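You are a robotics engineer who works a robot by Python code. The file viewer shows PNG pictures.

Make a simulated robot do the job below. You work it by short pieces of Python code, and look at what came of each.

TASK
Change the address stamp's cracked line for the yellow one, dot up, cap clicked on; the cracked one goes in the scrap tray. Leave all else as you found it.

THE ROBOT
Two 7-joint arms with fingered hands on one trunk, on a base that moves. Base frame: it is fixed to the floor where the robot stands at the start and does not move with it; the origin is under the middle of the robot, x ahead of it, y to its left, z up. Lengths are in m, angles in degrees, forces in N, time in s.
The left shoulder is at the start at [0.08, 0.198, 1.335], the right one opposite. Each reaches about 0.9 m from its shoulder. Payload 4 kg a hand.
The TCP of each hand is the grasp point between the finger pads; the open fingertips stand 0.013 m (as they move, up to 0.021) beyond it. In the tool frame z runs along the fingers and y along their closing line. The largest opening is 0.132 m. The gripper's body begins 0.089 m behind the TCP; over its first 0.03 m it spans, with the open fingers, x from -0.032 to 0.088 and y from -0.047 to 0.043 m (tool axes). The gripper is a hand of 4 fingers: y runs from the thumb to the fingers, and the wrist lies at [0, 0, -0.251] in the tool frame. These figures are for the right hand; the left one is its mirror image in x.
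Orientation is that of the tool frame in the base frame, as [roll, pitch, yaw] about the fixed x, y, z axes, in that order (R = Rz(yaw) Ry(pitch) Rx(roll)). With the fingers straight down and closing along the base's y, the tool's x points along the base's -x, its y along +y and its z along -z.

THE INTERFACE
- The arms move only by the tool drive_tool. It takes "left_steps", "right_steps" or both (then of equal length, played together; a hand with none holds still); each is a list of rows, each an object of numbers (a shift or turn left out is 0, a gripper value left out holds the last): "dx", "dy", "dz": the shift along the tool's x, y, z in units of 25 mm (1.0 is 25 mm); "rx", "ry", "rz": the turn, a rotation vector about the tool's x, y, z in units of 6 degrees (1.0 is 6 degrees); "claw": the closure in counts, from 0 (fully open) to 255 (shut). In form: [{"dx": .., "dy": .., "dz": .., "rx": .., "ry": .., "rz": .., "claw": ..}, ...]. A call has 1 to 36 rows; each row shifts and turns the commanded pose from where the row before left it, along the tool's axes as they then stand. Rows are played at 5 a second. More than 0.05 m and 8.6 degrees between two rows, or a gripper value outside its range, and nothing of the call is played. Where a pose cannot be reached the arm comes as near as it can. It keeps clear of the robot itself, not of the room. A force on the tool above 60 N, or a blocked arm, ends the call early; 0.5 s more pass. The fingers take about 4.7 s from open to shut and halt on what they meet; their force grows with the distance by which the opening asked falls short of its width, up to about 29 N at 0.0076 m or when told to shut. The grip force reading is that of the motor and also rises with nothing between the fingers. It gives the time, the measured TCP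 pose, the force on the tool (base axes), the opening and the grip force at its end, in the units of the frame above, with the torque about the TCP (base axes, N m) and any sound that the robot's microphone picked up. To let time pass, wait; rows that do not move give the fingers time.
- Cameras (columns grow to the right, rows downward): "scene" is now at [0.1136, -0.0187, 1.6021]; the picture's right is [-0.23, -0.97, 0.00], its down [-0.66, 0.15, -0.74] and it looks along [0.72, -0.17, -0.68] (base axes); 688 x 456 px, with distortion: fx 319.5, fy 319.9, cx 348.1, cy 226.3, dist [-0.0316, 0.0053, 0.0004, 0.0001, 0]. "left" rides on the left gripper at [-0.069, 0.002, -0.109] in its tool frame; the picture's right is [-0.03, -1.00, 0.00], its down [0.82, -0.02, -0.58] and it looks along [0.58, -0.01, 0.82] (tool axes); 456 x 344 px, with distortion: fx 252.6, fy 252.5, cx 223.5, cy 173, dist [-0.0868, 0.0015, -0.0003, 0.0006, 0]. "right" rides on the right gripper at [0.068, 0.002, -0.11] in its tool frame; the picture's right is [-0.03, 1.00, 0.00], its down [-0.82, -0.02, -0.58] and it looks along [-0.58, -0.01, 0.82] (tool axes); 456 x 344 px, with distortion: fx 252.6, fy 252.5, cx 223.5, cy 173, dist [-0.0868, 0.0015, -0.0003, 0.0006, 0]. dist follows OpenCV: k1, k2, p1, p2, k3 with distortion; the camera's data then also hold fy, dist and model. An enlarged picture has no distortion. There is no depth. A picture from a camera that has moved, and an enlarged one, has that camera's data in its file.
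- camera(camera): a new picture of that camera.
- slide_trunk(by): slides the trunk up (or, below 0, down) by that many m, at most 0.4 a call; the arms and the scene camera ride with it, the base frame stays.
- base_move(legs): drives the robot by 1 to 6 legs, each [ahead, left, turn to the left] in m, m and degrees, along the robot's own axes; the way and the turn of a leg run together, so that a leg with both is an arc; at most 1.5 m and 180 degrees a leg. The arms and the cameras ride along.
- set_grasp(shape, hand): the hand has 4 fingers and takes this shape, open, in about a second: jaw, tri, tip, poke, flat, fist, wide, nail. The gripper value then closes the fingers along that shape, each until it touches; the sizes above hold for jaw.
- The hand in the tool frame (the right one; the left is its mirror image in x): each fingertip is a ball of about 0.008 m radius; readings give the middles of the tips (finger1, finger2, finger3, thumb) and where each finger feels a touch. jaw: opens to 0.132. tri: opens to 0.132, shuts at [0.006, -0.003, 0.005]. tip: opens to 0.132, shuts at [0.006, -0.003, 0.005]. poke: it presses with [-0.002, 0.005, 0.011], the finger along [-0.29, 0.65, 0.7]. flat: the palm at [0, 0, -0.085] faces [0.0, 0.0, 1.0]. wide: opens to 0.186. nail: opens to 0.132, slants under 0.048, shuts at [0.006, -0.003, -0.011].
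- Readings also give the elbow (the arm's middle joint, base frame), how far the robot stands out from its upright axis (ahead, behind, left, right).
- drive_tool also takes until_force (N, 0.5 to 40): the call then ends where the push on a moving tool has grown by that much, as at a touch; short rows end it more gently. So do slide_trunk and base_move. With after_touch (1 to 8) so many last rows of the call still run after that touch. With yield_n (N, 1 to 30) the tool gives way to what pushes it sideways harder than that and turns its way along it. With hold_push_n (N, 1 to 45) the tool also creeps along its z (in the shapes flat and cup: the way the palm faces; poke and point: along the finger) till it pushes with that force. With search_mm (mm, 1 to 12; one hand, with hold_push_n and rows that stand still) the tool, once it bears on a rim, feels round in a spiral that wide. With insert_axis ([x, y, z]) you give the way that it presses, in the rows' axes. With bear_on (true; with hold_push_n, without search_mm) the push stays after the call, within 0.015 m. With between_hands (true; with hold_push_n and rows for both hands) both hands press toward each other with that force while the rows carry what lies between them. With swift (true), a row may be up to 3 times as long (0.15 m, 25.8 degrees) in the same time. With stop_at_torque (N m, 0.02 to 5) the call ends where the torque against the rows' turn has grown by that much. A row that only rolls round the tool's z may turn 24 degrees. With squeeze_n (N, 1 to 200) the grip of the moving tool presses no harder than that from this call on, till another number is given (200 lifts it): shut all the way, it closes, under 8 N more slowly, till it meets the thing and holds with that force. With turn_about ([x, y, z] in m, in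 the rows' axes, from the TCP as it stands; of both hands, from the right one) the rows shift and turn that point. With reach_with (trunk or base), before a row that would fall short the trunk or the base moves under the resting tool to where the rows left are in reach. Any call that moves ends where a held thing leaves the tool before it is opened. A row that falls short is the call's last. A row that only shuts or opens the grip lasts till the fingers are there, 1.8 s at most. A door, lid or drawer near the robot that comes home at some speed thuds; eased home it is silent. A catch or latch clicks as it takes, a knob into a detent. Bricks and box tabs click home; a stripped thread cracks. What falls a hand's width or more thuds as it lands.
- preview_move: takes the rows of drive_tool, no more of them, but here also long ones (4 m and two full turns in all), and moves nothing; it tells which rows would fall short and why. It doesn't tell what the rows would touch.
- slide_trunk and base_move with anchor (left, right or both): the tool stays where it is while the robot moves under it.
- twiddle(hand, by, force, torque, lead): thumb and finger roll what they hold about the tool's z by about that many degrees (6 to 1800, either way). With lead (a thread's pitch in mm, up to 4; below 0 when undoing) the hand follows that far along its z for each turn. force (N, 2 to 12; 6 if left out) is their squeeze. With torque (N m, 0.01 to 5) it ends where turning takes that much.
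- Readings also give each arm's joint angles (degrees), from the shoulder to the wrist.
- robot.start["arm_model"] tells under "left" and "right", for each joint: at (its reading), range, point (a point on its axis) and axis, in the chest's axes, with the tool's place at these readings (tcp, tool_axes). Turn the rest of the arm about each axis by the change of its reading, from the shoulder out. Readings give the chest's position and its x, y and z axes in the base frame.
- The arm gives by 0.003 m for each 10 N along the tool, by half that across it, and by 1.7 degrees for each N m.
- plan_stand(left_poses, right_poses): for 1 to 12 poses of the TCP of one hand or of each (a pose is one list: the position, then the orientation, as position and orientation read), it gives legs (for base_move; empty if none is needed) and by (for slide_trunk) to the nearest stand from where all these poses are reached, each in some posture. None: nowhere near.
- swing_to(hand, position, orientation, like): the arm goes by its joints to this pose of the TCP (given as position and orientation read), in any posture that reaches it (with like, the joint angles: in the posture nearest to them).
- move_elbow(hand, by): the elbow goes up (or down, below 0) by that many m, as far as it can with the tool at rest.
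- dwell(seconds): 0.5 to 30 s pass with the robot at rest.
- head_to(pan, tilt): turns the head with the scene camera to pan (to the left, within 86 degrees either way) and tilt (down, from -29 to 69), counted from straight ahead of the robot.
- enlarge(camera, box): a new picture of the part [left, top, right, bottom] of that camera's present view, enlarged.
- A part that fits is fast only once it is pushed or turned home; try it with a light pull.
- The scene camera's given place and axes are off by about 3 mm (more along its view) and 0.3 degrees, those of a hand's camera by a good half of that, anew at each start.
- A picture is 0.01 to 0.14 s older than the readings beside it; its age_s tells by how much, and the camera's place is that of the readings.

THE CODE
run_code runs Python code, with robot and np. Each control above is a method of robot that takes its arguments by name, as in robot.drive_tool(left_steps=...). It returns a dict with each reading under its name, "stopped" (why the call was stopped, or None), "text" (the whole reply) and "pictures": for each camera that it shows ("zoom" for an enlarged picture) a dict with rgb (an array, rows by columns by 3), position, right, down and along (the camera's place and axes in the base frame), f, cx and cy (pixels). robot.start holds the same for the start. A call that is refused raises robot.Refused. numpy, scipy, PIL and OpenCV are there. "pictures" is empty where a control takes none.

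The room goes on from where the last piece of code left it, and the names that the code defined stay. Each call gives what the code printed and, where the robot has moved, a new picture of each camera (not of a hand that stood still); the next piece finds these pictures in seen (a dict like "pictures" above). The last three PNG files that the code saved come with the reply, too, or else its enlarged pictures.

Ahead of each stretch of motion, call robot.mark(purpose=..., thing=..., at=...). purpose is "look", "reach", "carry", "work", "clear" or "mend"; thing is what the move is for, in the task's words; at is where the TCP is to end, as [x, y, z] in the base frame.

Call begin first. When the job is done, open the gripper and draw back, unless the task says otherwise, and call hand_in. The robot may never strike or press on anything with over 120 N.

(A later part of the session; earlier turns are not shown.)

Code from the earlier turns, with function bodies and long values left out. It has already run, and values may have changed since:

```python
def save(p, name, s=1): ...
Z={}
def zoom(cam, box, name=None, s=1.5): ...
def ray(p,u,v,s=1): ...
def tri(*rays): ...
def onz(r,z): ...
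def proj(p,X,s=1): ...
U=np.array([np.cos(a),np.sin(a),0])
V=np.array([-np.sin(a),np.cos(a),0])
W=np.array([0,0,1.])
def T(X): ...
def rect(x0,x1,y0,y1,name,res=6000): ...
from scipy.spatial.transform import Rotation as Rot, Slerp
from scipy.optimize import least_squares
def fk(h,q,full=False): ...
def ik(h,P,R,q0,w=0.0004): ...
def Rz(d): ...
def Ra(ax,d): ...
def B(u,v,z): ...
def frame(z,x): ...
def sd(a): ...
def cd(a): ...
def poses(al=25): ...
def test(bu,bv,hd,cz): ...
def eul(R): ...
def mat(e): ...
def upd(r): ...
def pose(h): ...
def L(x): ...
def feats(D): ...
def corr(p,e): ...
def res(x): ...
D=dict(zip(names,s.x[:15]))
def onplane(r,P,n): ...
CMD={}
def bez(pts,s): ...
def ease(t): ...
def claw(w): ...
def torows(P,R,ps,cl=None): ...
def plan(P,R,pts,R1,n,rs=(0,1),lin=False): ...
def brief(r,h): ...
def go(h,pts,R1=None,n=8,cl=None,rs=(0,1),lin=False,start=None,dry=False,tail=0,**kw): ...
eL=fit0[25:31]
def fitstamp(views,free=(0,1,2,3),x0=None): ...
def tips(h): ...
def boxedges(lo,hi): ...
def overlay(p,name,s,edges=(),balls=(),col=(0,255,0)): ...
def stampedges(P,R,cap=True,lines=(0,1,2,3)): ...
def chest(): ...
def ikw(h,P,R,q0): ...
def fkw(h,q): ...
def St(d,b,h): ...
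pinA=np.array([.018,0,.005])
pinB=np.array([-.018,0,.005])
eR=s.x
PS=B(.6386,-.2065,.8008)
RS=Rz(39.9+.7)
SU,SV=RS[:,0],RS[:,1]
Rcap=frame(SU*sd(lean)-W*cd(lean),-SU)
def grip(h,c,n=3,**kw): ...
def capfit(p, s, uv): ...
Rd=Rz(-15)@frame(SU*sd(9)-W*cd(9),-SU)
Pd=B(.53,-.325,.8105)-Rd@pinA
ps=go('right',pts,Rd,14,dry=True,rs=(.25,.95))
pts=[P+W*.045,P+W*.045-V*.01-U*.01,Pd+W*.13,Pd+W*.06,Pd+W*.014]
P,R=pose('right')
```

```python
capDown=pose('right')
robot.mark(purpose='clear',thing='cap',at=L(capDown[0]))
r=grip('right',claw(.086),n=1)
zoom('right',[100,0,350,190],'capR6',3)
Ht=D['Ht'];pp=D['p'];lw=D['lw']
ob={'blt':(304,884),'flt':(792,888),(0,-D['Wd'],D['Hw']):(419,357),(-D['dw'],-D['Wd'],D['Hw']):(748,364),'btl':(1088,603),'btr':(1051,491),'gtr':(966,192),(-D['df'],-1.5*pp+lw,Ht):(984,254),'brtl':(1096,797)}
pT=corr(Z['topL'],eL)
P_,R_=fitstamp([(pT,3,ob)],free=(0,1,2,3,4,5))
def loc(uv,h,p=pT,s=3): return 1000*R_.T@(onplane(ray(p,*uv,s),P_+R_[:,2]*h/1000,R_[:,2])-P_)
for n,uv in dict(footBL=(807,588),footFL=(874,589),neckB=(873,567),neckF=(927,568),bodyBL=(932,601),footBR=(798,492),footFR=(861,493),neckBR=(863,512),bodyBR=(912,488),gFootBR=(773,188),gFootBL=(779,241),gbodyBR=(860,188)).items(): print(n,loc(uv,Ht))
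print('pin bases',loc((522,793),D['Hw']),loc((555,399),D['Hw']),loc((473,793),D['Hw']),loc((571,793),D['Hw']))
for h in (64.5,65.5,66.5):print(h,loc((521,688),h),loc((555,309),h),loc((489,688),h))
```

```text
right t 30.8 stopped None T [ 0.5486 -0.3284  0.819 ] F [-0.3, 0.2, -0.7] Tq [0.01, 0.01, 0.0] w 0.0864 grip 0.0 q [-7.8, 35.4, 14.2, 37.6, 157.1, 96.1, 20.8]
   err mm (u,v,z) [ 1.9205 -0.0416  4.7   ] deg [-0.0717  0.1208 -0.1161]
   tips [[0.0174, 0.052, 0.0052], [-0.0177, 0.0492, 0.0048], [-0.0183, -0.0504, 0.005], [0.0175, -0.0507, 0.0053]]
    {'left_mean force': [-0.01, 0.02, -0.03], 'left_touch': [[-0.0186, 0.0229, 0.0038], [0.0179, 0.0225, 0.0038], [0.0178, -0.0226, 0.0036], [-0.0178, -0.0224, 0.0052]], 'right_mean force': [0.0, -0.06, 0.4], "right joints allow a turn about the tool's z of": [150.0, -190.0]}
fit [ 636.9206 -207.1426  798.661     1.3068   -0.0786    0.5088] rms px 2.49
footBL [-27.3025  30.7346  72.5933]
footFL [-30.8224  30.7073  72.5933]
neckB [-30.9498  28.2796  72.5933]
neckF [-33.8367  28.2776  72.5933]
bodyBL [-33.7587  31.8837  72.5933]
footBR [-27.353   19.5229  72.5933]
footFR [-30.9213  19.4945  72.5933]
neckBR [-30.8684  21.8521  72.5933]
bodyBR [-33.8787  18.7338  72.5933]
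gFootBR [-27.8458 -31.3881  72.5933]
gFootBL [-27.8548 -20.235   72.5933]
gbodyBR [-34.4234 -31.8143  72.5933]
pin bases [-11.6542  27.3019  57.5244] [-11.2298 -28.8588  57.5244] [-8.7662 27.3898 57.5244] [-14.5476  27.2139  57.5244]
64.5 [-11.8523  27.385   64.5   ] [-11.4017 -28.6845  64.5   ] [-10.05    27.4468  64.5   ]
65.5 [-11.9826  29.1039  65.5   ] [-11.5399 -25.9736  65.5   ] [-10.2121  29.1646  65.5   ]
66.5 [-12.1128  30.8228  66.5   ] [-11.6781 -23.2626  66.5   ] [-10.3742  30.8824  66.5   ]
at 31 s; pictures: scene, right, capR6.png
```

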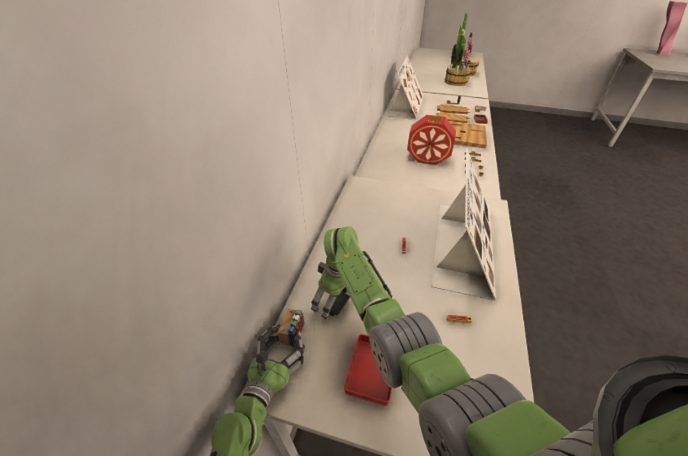

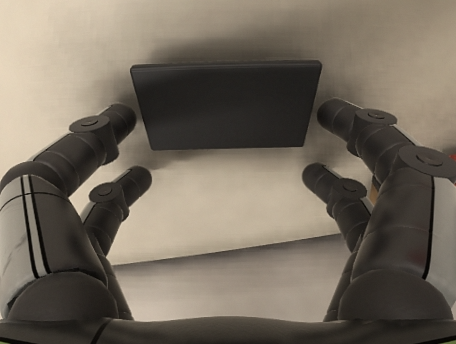

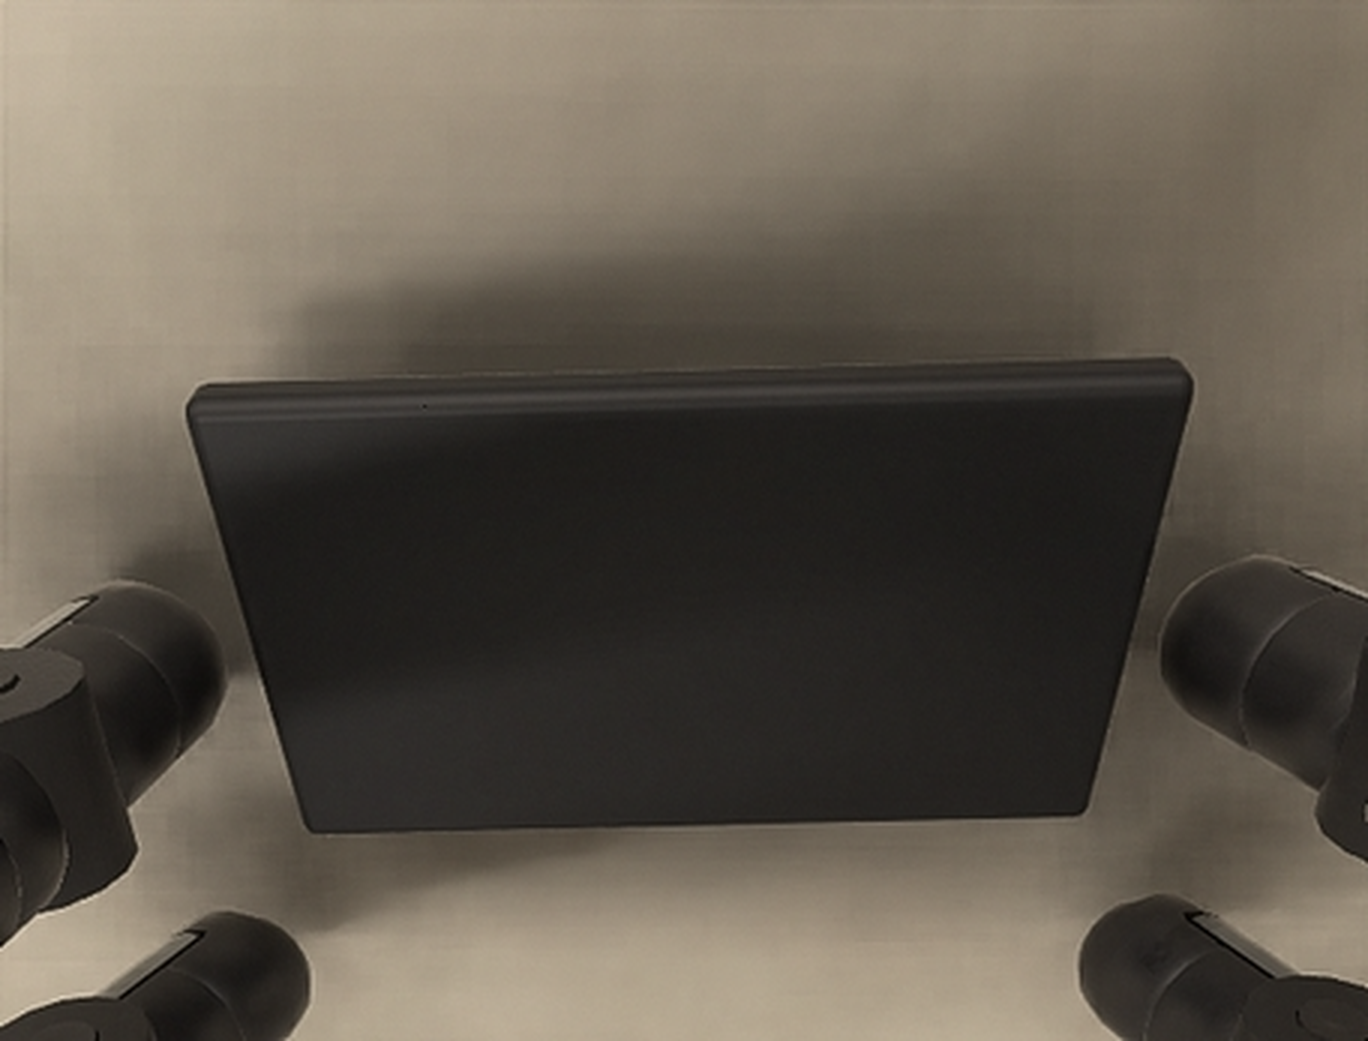

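```python
capTable=capfit(Z['capR6'],3,[(186,409),(1194,382),(1090,814),(307,833)])
Rp=frame(SU*sd(5)-W*cd(5),-SV)
Pp=St(35,-24.5,68.3)-Rp@pinB
P,R=pose('right')
pts=[P+W*.07,P+W*.12,Pp+W*.075-V*.03-U*.03,Pp+W*.05,Pp+W*.018]
cl=[None]*3+[claw(.022)]*17
ps=go('right',pts,Rp,20,cl=cl,dry=True,rs=(.1,1))
for p,r_ in ps: print(1000*RS.T@(p+r_@pinB-PS),round(eul(r_)[2]))
```

```text
cap at [ 0.5421 -0.3286  0.7996] rpy vs table [  0.4   0.6 -13.9] pinch in cap [-10.7928   1.9789  11.4774] rms 2.2
every row is in reach
right fingertips at the last pose, as now bent (base frame): [[0.934, -0.093, 0.884], [0.912, -0.064, 0.884], [0.988, 0.0, 0.893], [1.012, -0.027, 0.893]]
[ -73.5033 -125.4282   18.6692] -154
[ -73.4979 -125.4181   25.7812] -154
[ -73.3771 -125.0396   36.6189] -153
[ -72.9907 -123.8356   50.1478] -150
[ -72.2056 -121.4861   65.2037] -146
[ -70.831  -117.5676   80.5525] -141
[ -68.664  -111.6937   94.9815] -134
[ -65.5612 -103.6791  107.4056] -127
[-61.5092 -93.6653 116.9736] -119
[-56.6688 -82.1607 123.1547] -110
[-51.3761 -69.9779 125.7869] -101
[-46.0962 -58.0848 125.0792] -93
[-41.3382 -47.4112 121.5638] -84
[-37.5484 -38.6648 116.0083] -76
[-35.0086 -32.2061 109.3044] -69
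[-33.764  -28.01   102.3537] -63
[-33.6022 -25.7174  95.9744] -57
[-34.0977 -24.7586  90.8444] -53
[-34.7212 -24.5162  87.4885] -50
[-35.  -24.5  86.3] -49
at 31 s; pictures: scene
```

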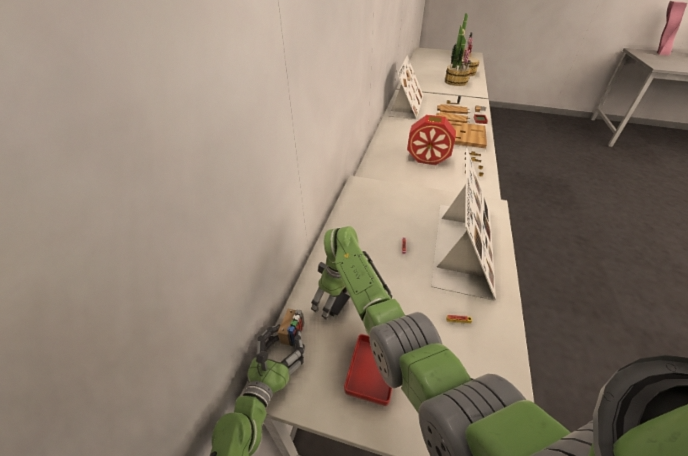

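```python
robot.mark(purpose='reach',thing='cracked line',at=L(Pp))
pts=[P+W*.07,P+W*.11,Pp+W*.055-V*.03-U*.03,Pp+W*.04,Pp+W*.018]
r=go('right',pts,Rp,21,cl=[None]*3+[claw(.022)]*18,rs=(.08,1))
print([1000*RS.T@(t-PS) for t in tips('right')])
zoom('right',[130,90,330,240],'pullR0',3)
zoom('left',[160,0,330,130],'pullL0',3)
```

```text
right t 35.3 stopped None T [ 0.6036 -0.2504  0.8927] F [0.5, 0.3, -0.1] Tq [0.04, 0.01, -0.01] w 0.0228 grip 0.0 q [-18.6, 26.4, 36.1, 35.0, 145.1, 114.6, -80.6]
   err mm (u,v,z) [-0.0584 -0.9685  0.619 ] deg [-0.401   0.0958 -0.2003]
   tips [[0.0173, 0.0194, 0.0054], [-0.0181, 0.0188, 0.0043], [-0.0171, -0.0195, 0.0047], [0.0182, -0.0192, 0.004]]
    {'left_touch': [[-0.0178, 0.023, 0.0041], [0.018, 0.0232, 0.0038], [0.0179, -0.0219, 0.0049], [-0.0178, -0.0223, 0.005]], "right joints allow a turn about the tool's z of": [250.0, -90.0]}
[array([-54.4343, -60.7504,  84.9836]), array([-53.8068, -25.3453,  85.8837]), array([-15.6163, -26.4585,  88.7635]), array([-16.0982, -61.7515,  89.6817])]
at 35 s; pictures: scene, right, pullR0.png, pullL0.png
```

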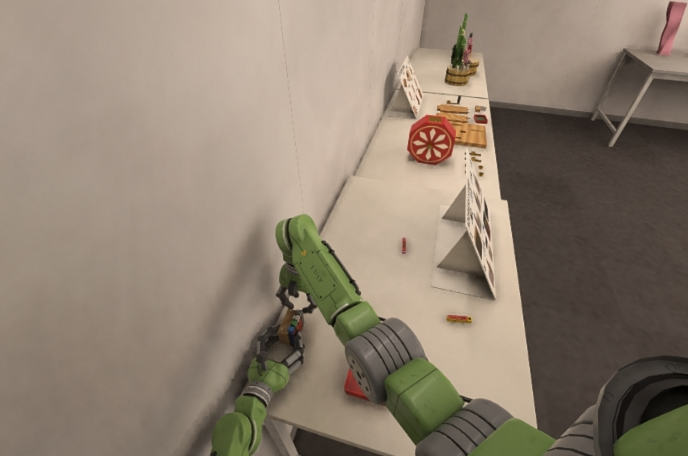

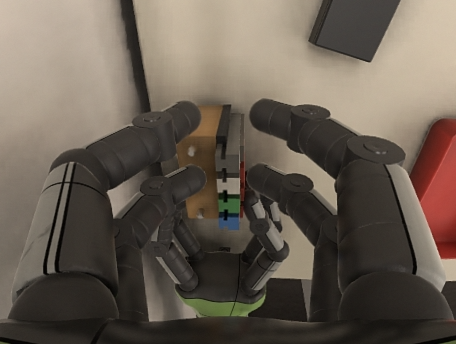

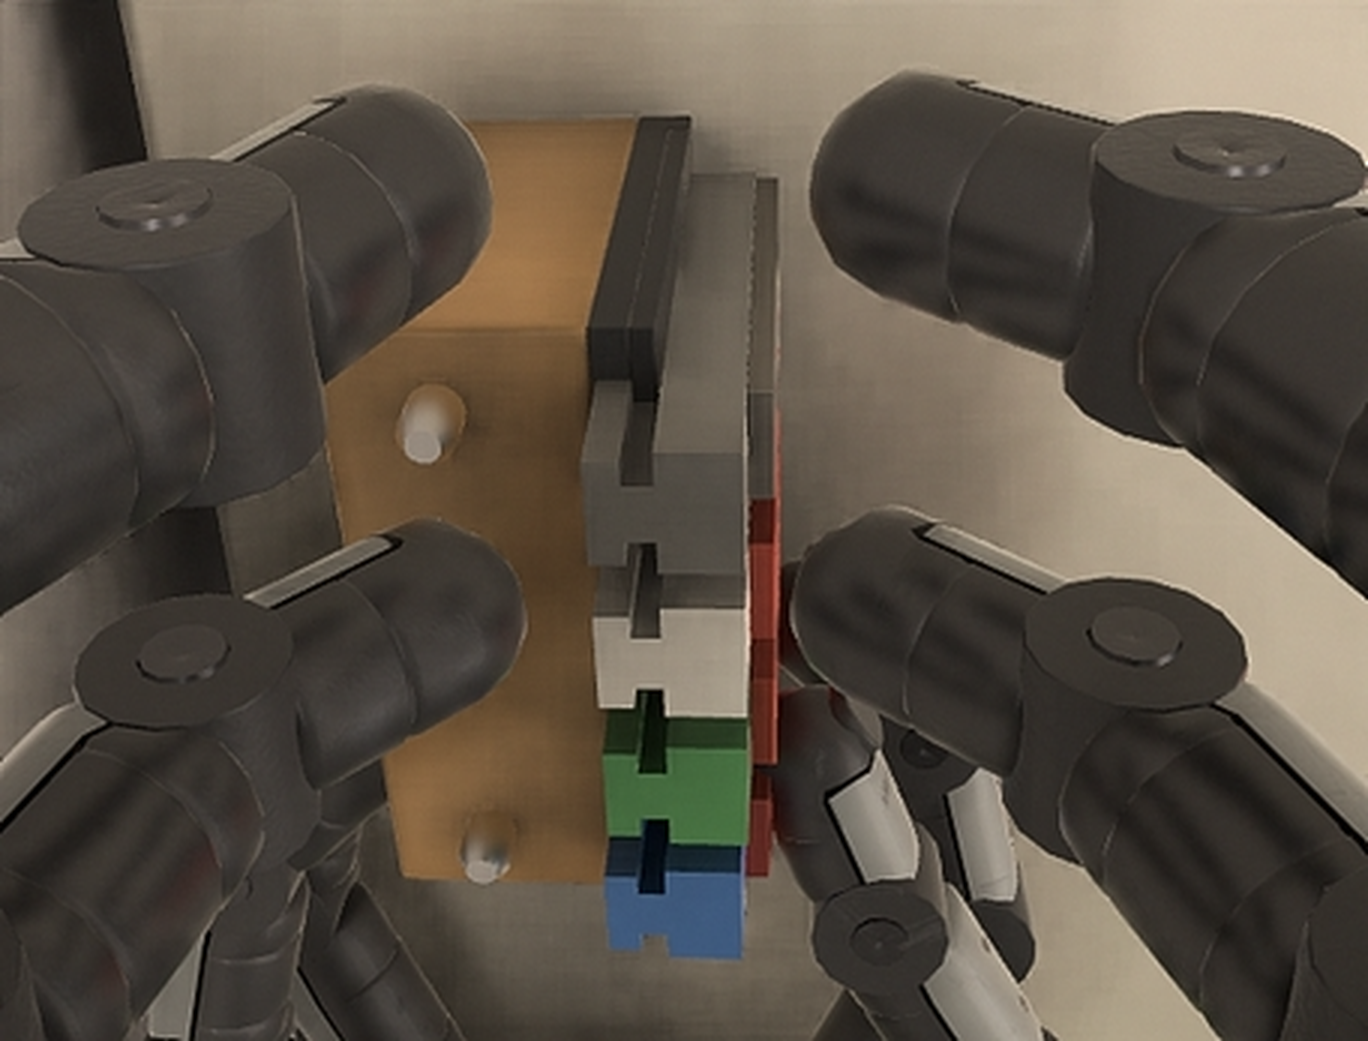

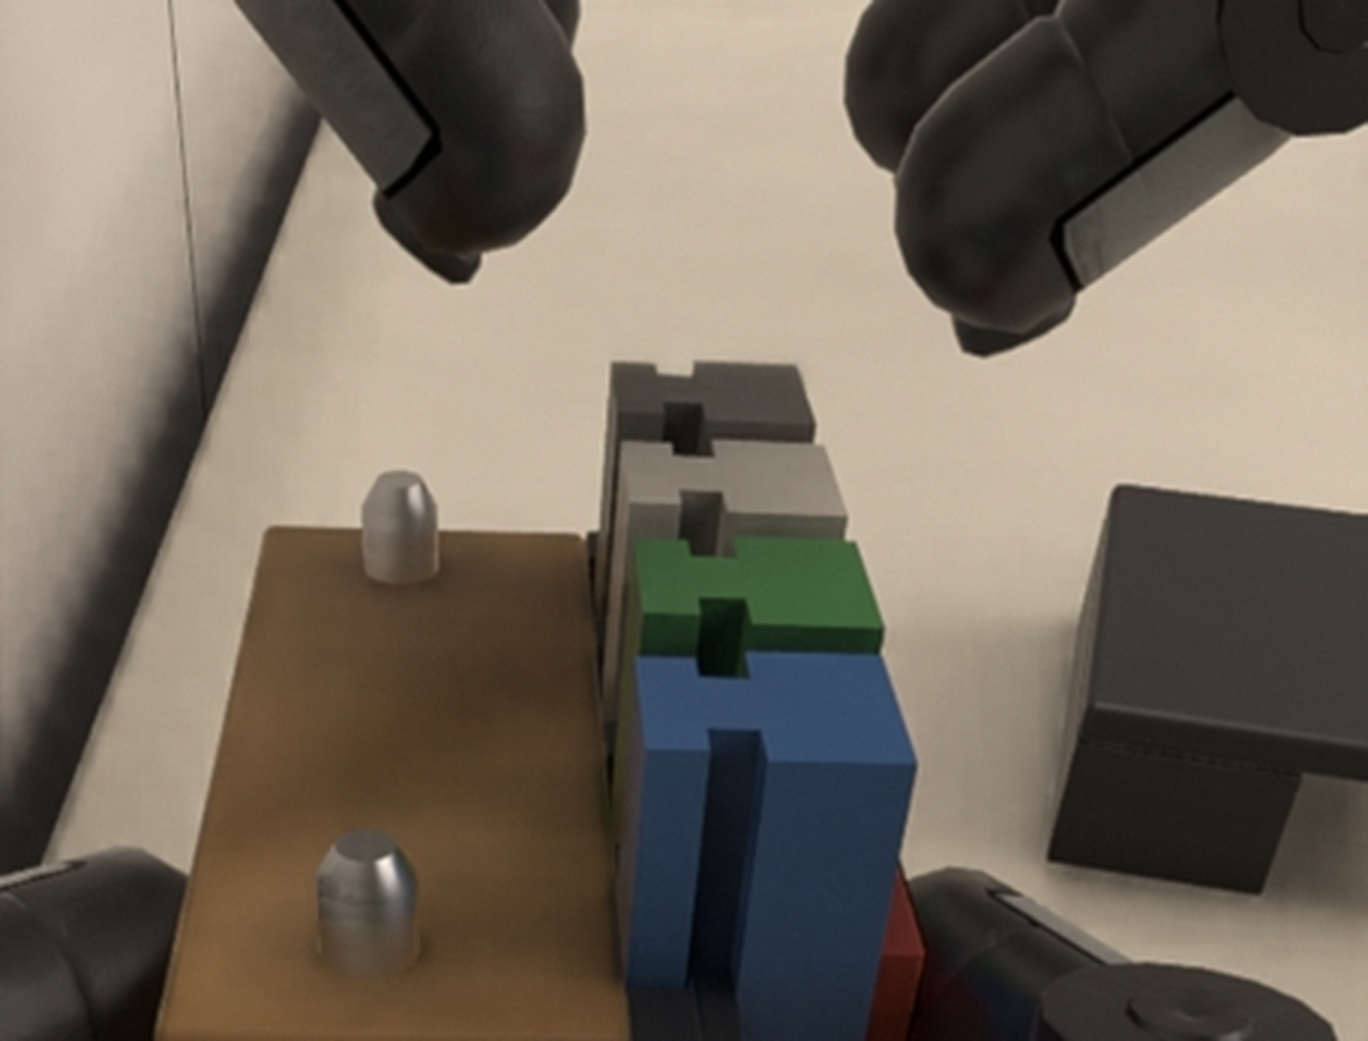

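```python
Wd,dw,dr,Hw,df=[D[k] for k in ('Wd','dw','dr','Hw','df')]
def reg(p,s,ob,free=(0,1,2,3,4,5)):
    P_,R_=fitstamp([(p,s,ob)],free=free); q=dict(p)
    q['position']=R_.T@(p['position']-P_)
    for k in ('right','down','along'): q[k]=R_.T@p[k]
    return q,P_,R_
pinR=(-11.6,-28,64.8);pinL=(-11.6,28,64.8)
qR,Pr,Rr=reg(corr(Z['pullR0'],eR),3,{(-dw,-Wd,0):(637,117),(-dr,-Wd,0):(691,116),(-dw,-Wd,Hw):(587,329),(-dr,-Wd,Hw):(653,329),'gtr':(743,453),'btl':(742,957),pinR:(422,446),pinL:(483,869),'blt':(404,877)})
qL_,_,_=reg(corr(Z['pullL0'],eL),3,{(0,-Wd,Hw):(265,527),(-dw,-Wd,Hw):(584,535),'btl':(916,764),'btr':(880,655),'gtr':(796,366),pinR:(400,479),pinL:(365,846),'brtl':(922,953)})
print(tri(ray(qR,431,617,3),ray(qL_,474,138,3)),tri(ray(qR,887,603,3),ray(qL_,1008,218,3)))
print((tips('right')-Pr)@Rr*1000)
```

```text
fit [ 641.0011 -206.0075  800.1137    1.4258    0.0438   -0.1238] rms px 1.83
fit [ 637.4506 -207.3282  798.4382    1.5017   -0.0073    0.2572] rms px 2.29
(array([-0.017 , -0.0254,  0.0887]), [0.0004, 0.0004]) (array([-0.0549, -0.0245,  0.0848]), [0.0003, 0.0003])
[[-57.4266 -60.423   85.8404]
 [-56.3489 -25.028   86.7111]
 [-18.1694 -26.6227  89.5096]
 [-19.0962 -61.906   90.4569]]
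at 35 s; pictures: none, as the robot has not moved
```

```python
RS=Rz(39.9+1.4); SU,SV=RS[:,0],RS[:,1]
P,R=pose('right'); tgt=P+SU*.001+SV*.0008-W*.0172
r=go('right',[tgt+W*.012,tgt],None,6,cl=claw(.0175),until_force=2.5)
zoom('right',[130,90,330,240],'pullR1',3)
zoom('left',[160,0,330,130],'pullL1',3)
```

```text
right t 37.0 stopped None T [ 0.6056 -0.2489  0.8763] F [-0.6, 0.2, 0.2] Tq [0.0, -0.01, 0.0] w 0.0172 grip 0.0 q [-18.8, 27.3, 33.1, 34.7, 146.9, 111.1, -78.6]
   err mm (u,v,z) [1.0196 0.6321 0.8   ] deg [ 0.  -0.  -0.2]
   tips [[0.018, 0.0162, 0.0056], [-0.0179, 0.0151, 0.0049], [-0.0173, -0.0161, 0.0057], [0.0177, -0.0164, 0.0053]]
    {'left_touch': [[-0.0176, 0.0226, 0.0041], [0.0175, 0.023, 0.0044], [0.0181, -0.0219, 0.004], [-0.0172, -0.0224, 0.0048]], "right joints allow a turn about the tool's z of": [250.0, -100.0]}
at 37 s; pictures: scene, right, pullR1.png, pullL1.png
```

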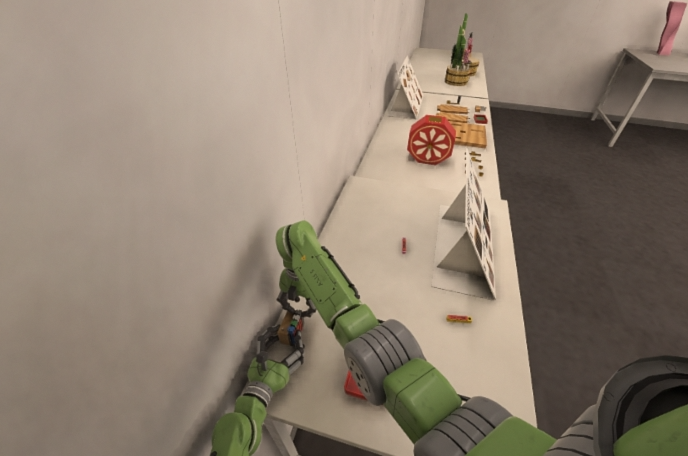

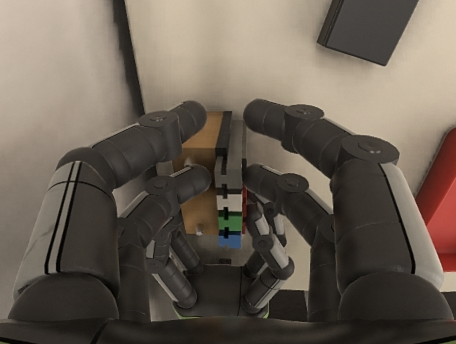

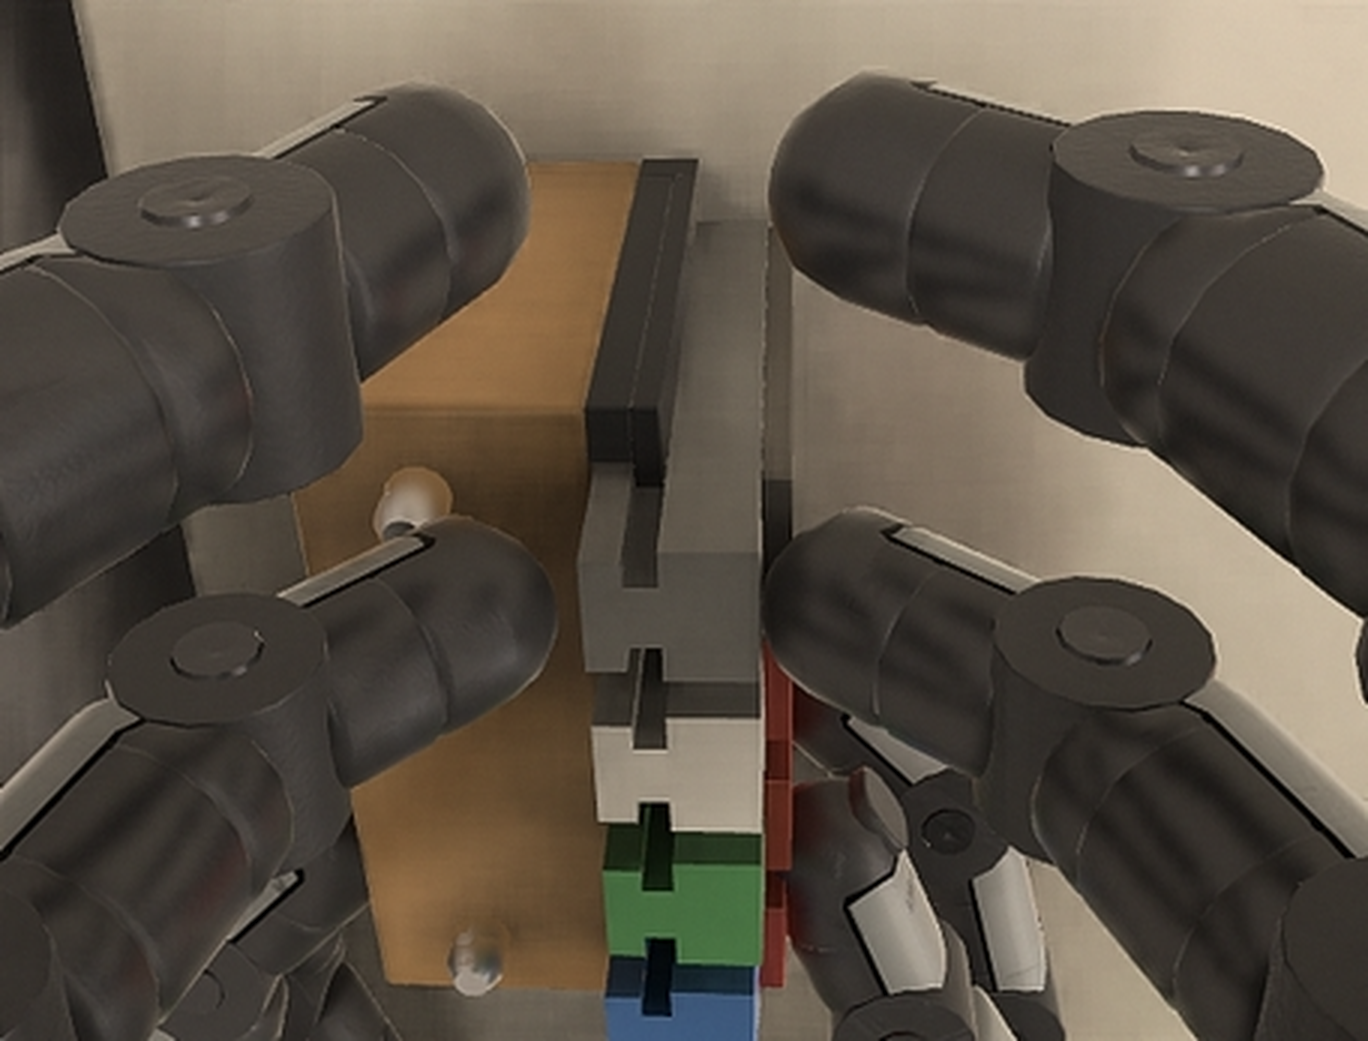

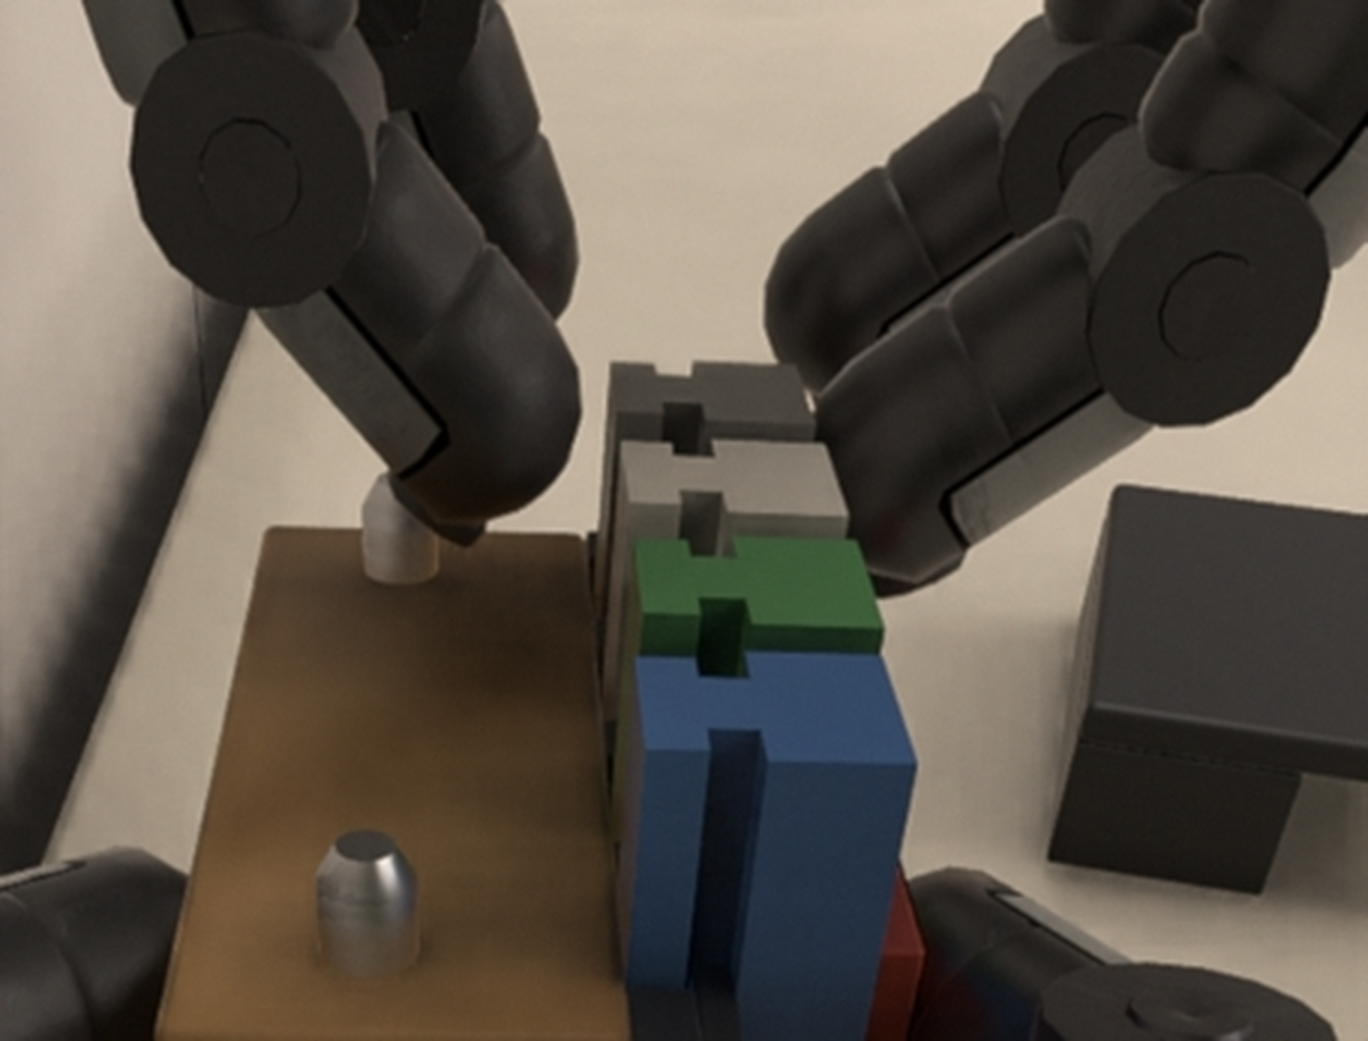

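```python
P,R=pose('right')
ps=[(P-SU*.0008-W*.0004,R),(P-SU*.001-W*.0014,R),(P-SU*.001-W*.0022,R)]; ps+=[ps[-1]]*2
r=upd(robot.drive_tool(right_steps=torows(P,R,ps,[claw(.014),None,None,255,None]),squeeze_n=16)); CMD['right']=ps[-1]; brief(r,'right')
zoom('right',[130,90,330,240],'pullR2',3)
zoom('left',[160,0,330,130],'pullL2',3)
```

```text
right t 39.0 stopped None T [ 0.6042 -0.2499  0.8736] F [-0.8, 0.7, 0.7] Tq [-0.02, 0.03, -0.02] w 0.0002 grip 3.0 q [-18.8, 27.0, 33.1, 34.9, 147.0, 110.9, -78.6]
   err mm (u,v,z) [-0.4743 -0.959  -0.5   ] deg [0. 0. 0.]
   tips [[0.0182, 0.0065, 0.0059], [-0.0184, 0.0132, 0.0061], [-0.0173, -0.0127, 0.0061], [0.0178, -0.0073, 0.005]]
    {'left_mean force': [0.56, 0.12, 0.3], 'left_touch': [[-0.018, 0.023, 0.0039], [0.0185, 0.0226, 0.0042], [0.0179, -0.0217, 0.0036], [-0.0177, -0.0217, 0.0058]], 'right_mean force': [0.29, 0.25, 0.64], 'right_touch': [None, [-0.0193, 0.0082, 0.008], [-0.0185, -0.0069, 0.0061], None], "right joints allow a turn about the tool's z of": [250.0, -100.0]}
at 39 s; pictures: scene, right, pullR2.png, pullL2.png
```

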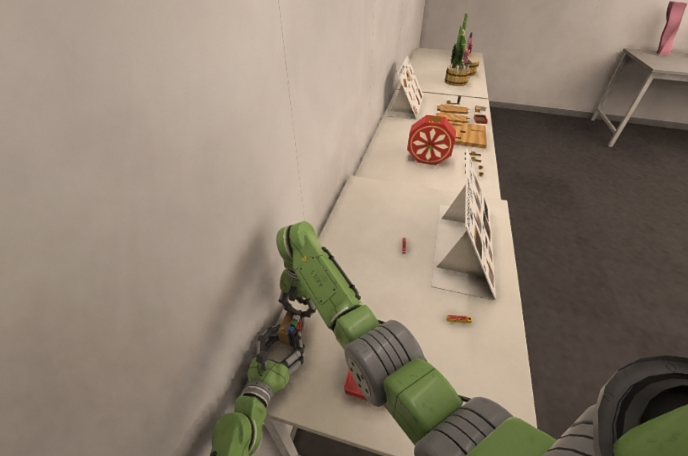

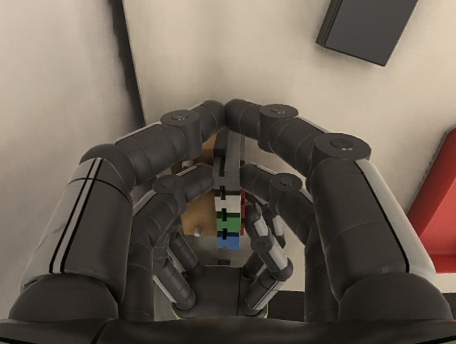

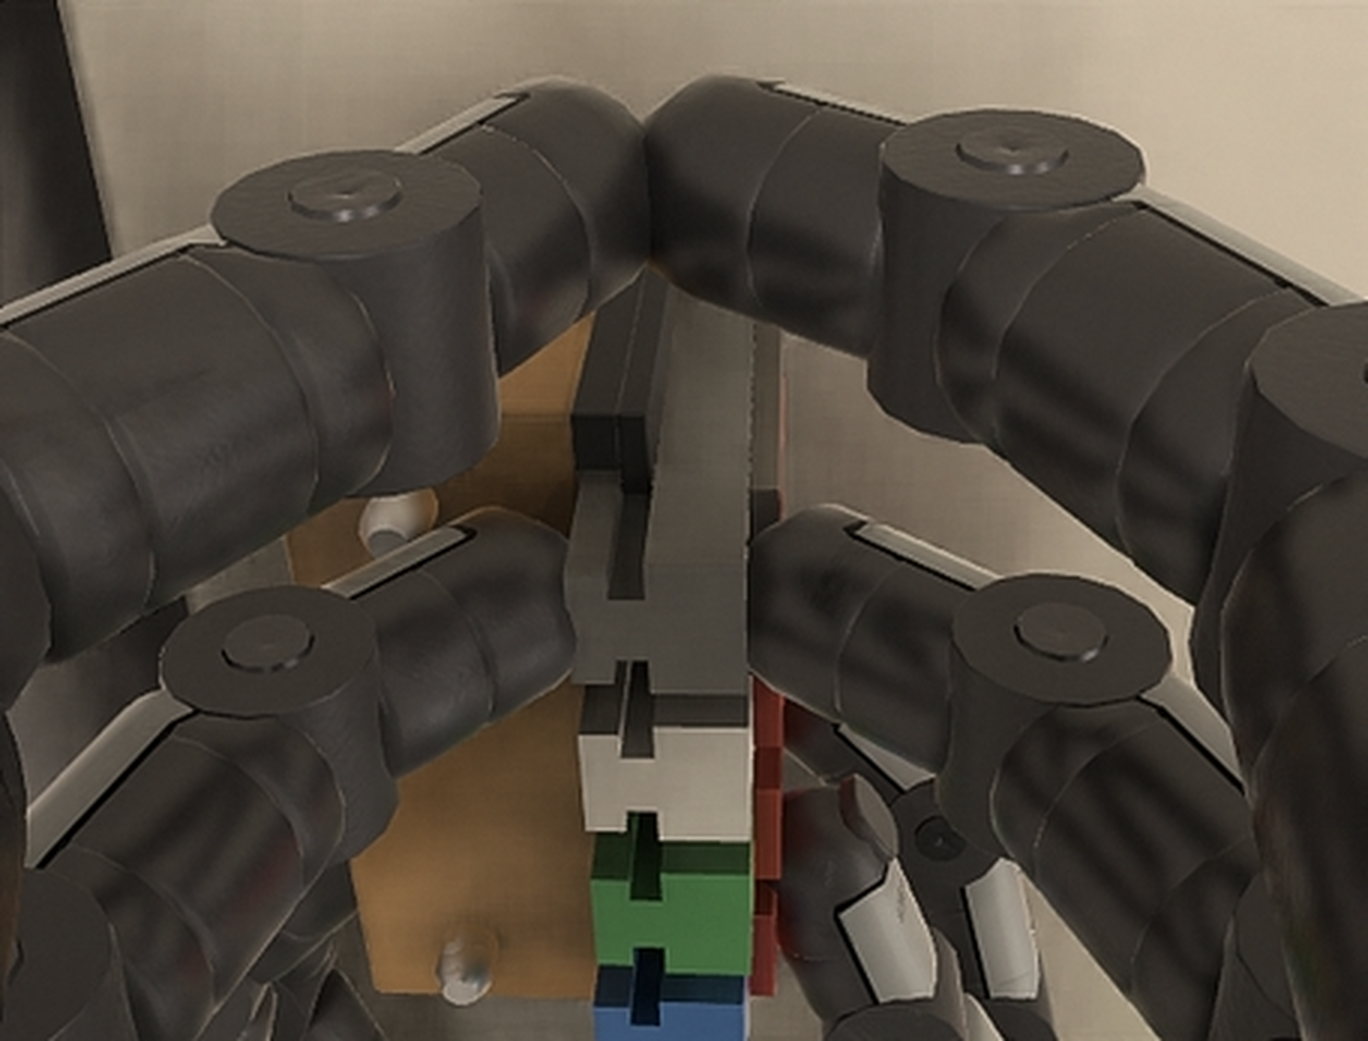

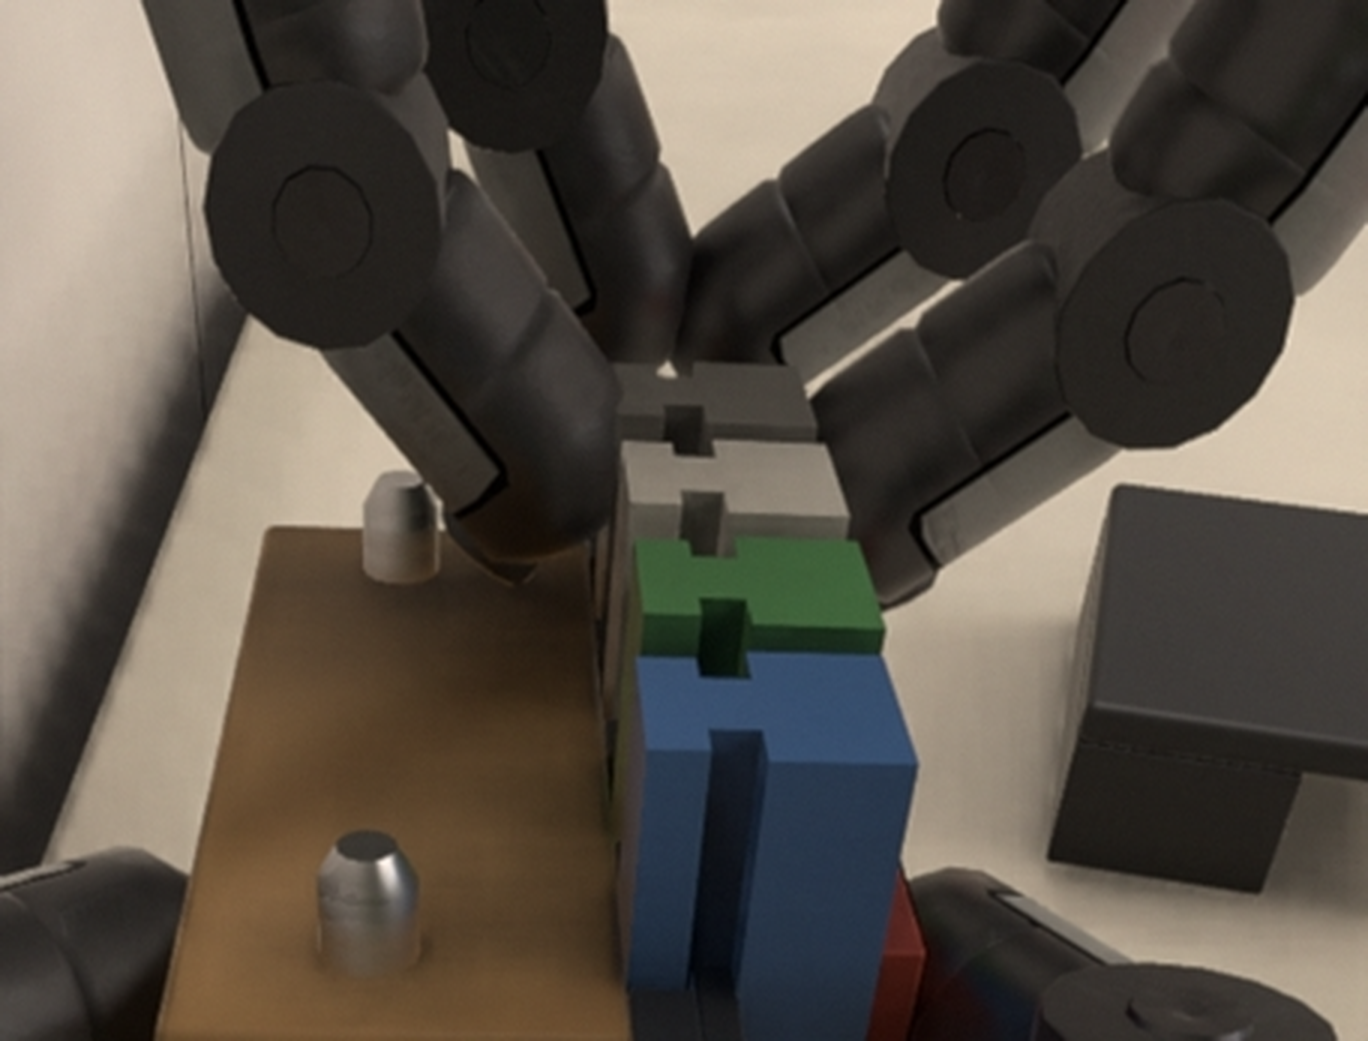

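```python
P,R=pose('right'); robot.mark(purpose='work',thing='cracked line',at=L(P+W*.075))
r=go('right',[P+W*.02],None,7,lin=True,until_force=10)
print(r['left_ft_force'])
zoom('right',[130,90,330,240],'pullR3',3)
zoom('left',[160,0,330,130],'pullL3',3)
```

```text
right t 40.9 stopped None T [ 0.6038 -0.2487  0.8923] F [0.0, -0.4, -0.6] Tq [-0.01, 0.02, 0.01] w 0.0028 grip 3.4 q [-18.8, 25.9, 36.2, 35.5, 145.0, 114.7, -80.4]
   err mm (u,v,z) [-0.3182  1.1785 -1.3   ] deg [-0.1    -0.0005  0.    ]
   tips [[0.018, 0.0053, 0.0051], [-0.0184, 0.0132, 0.0061], [-0.0173, -0.0127, 0.0061], [0.0182, -0.007, 0.004]]
    {'left_touch': [[-0.0181, 0.0223, 0.0032], [0.0173, 0.0232, 0.0042], [0.0178, -0.0222, 0.0038], [-0.0181, -0.0218, 0.0052]], 'right_touch': [None, [-0.0184, 0.0081, 0.007], [-0.0177, -0.0065, 0.0064], None], "right joints allow a turn about the tool's z of": [250.0, -90.0]}
[0.1, -0.8, 0.2]
at 41 s; pictures: scene, right, pullR3.png, pullL3.png
```

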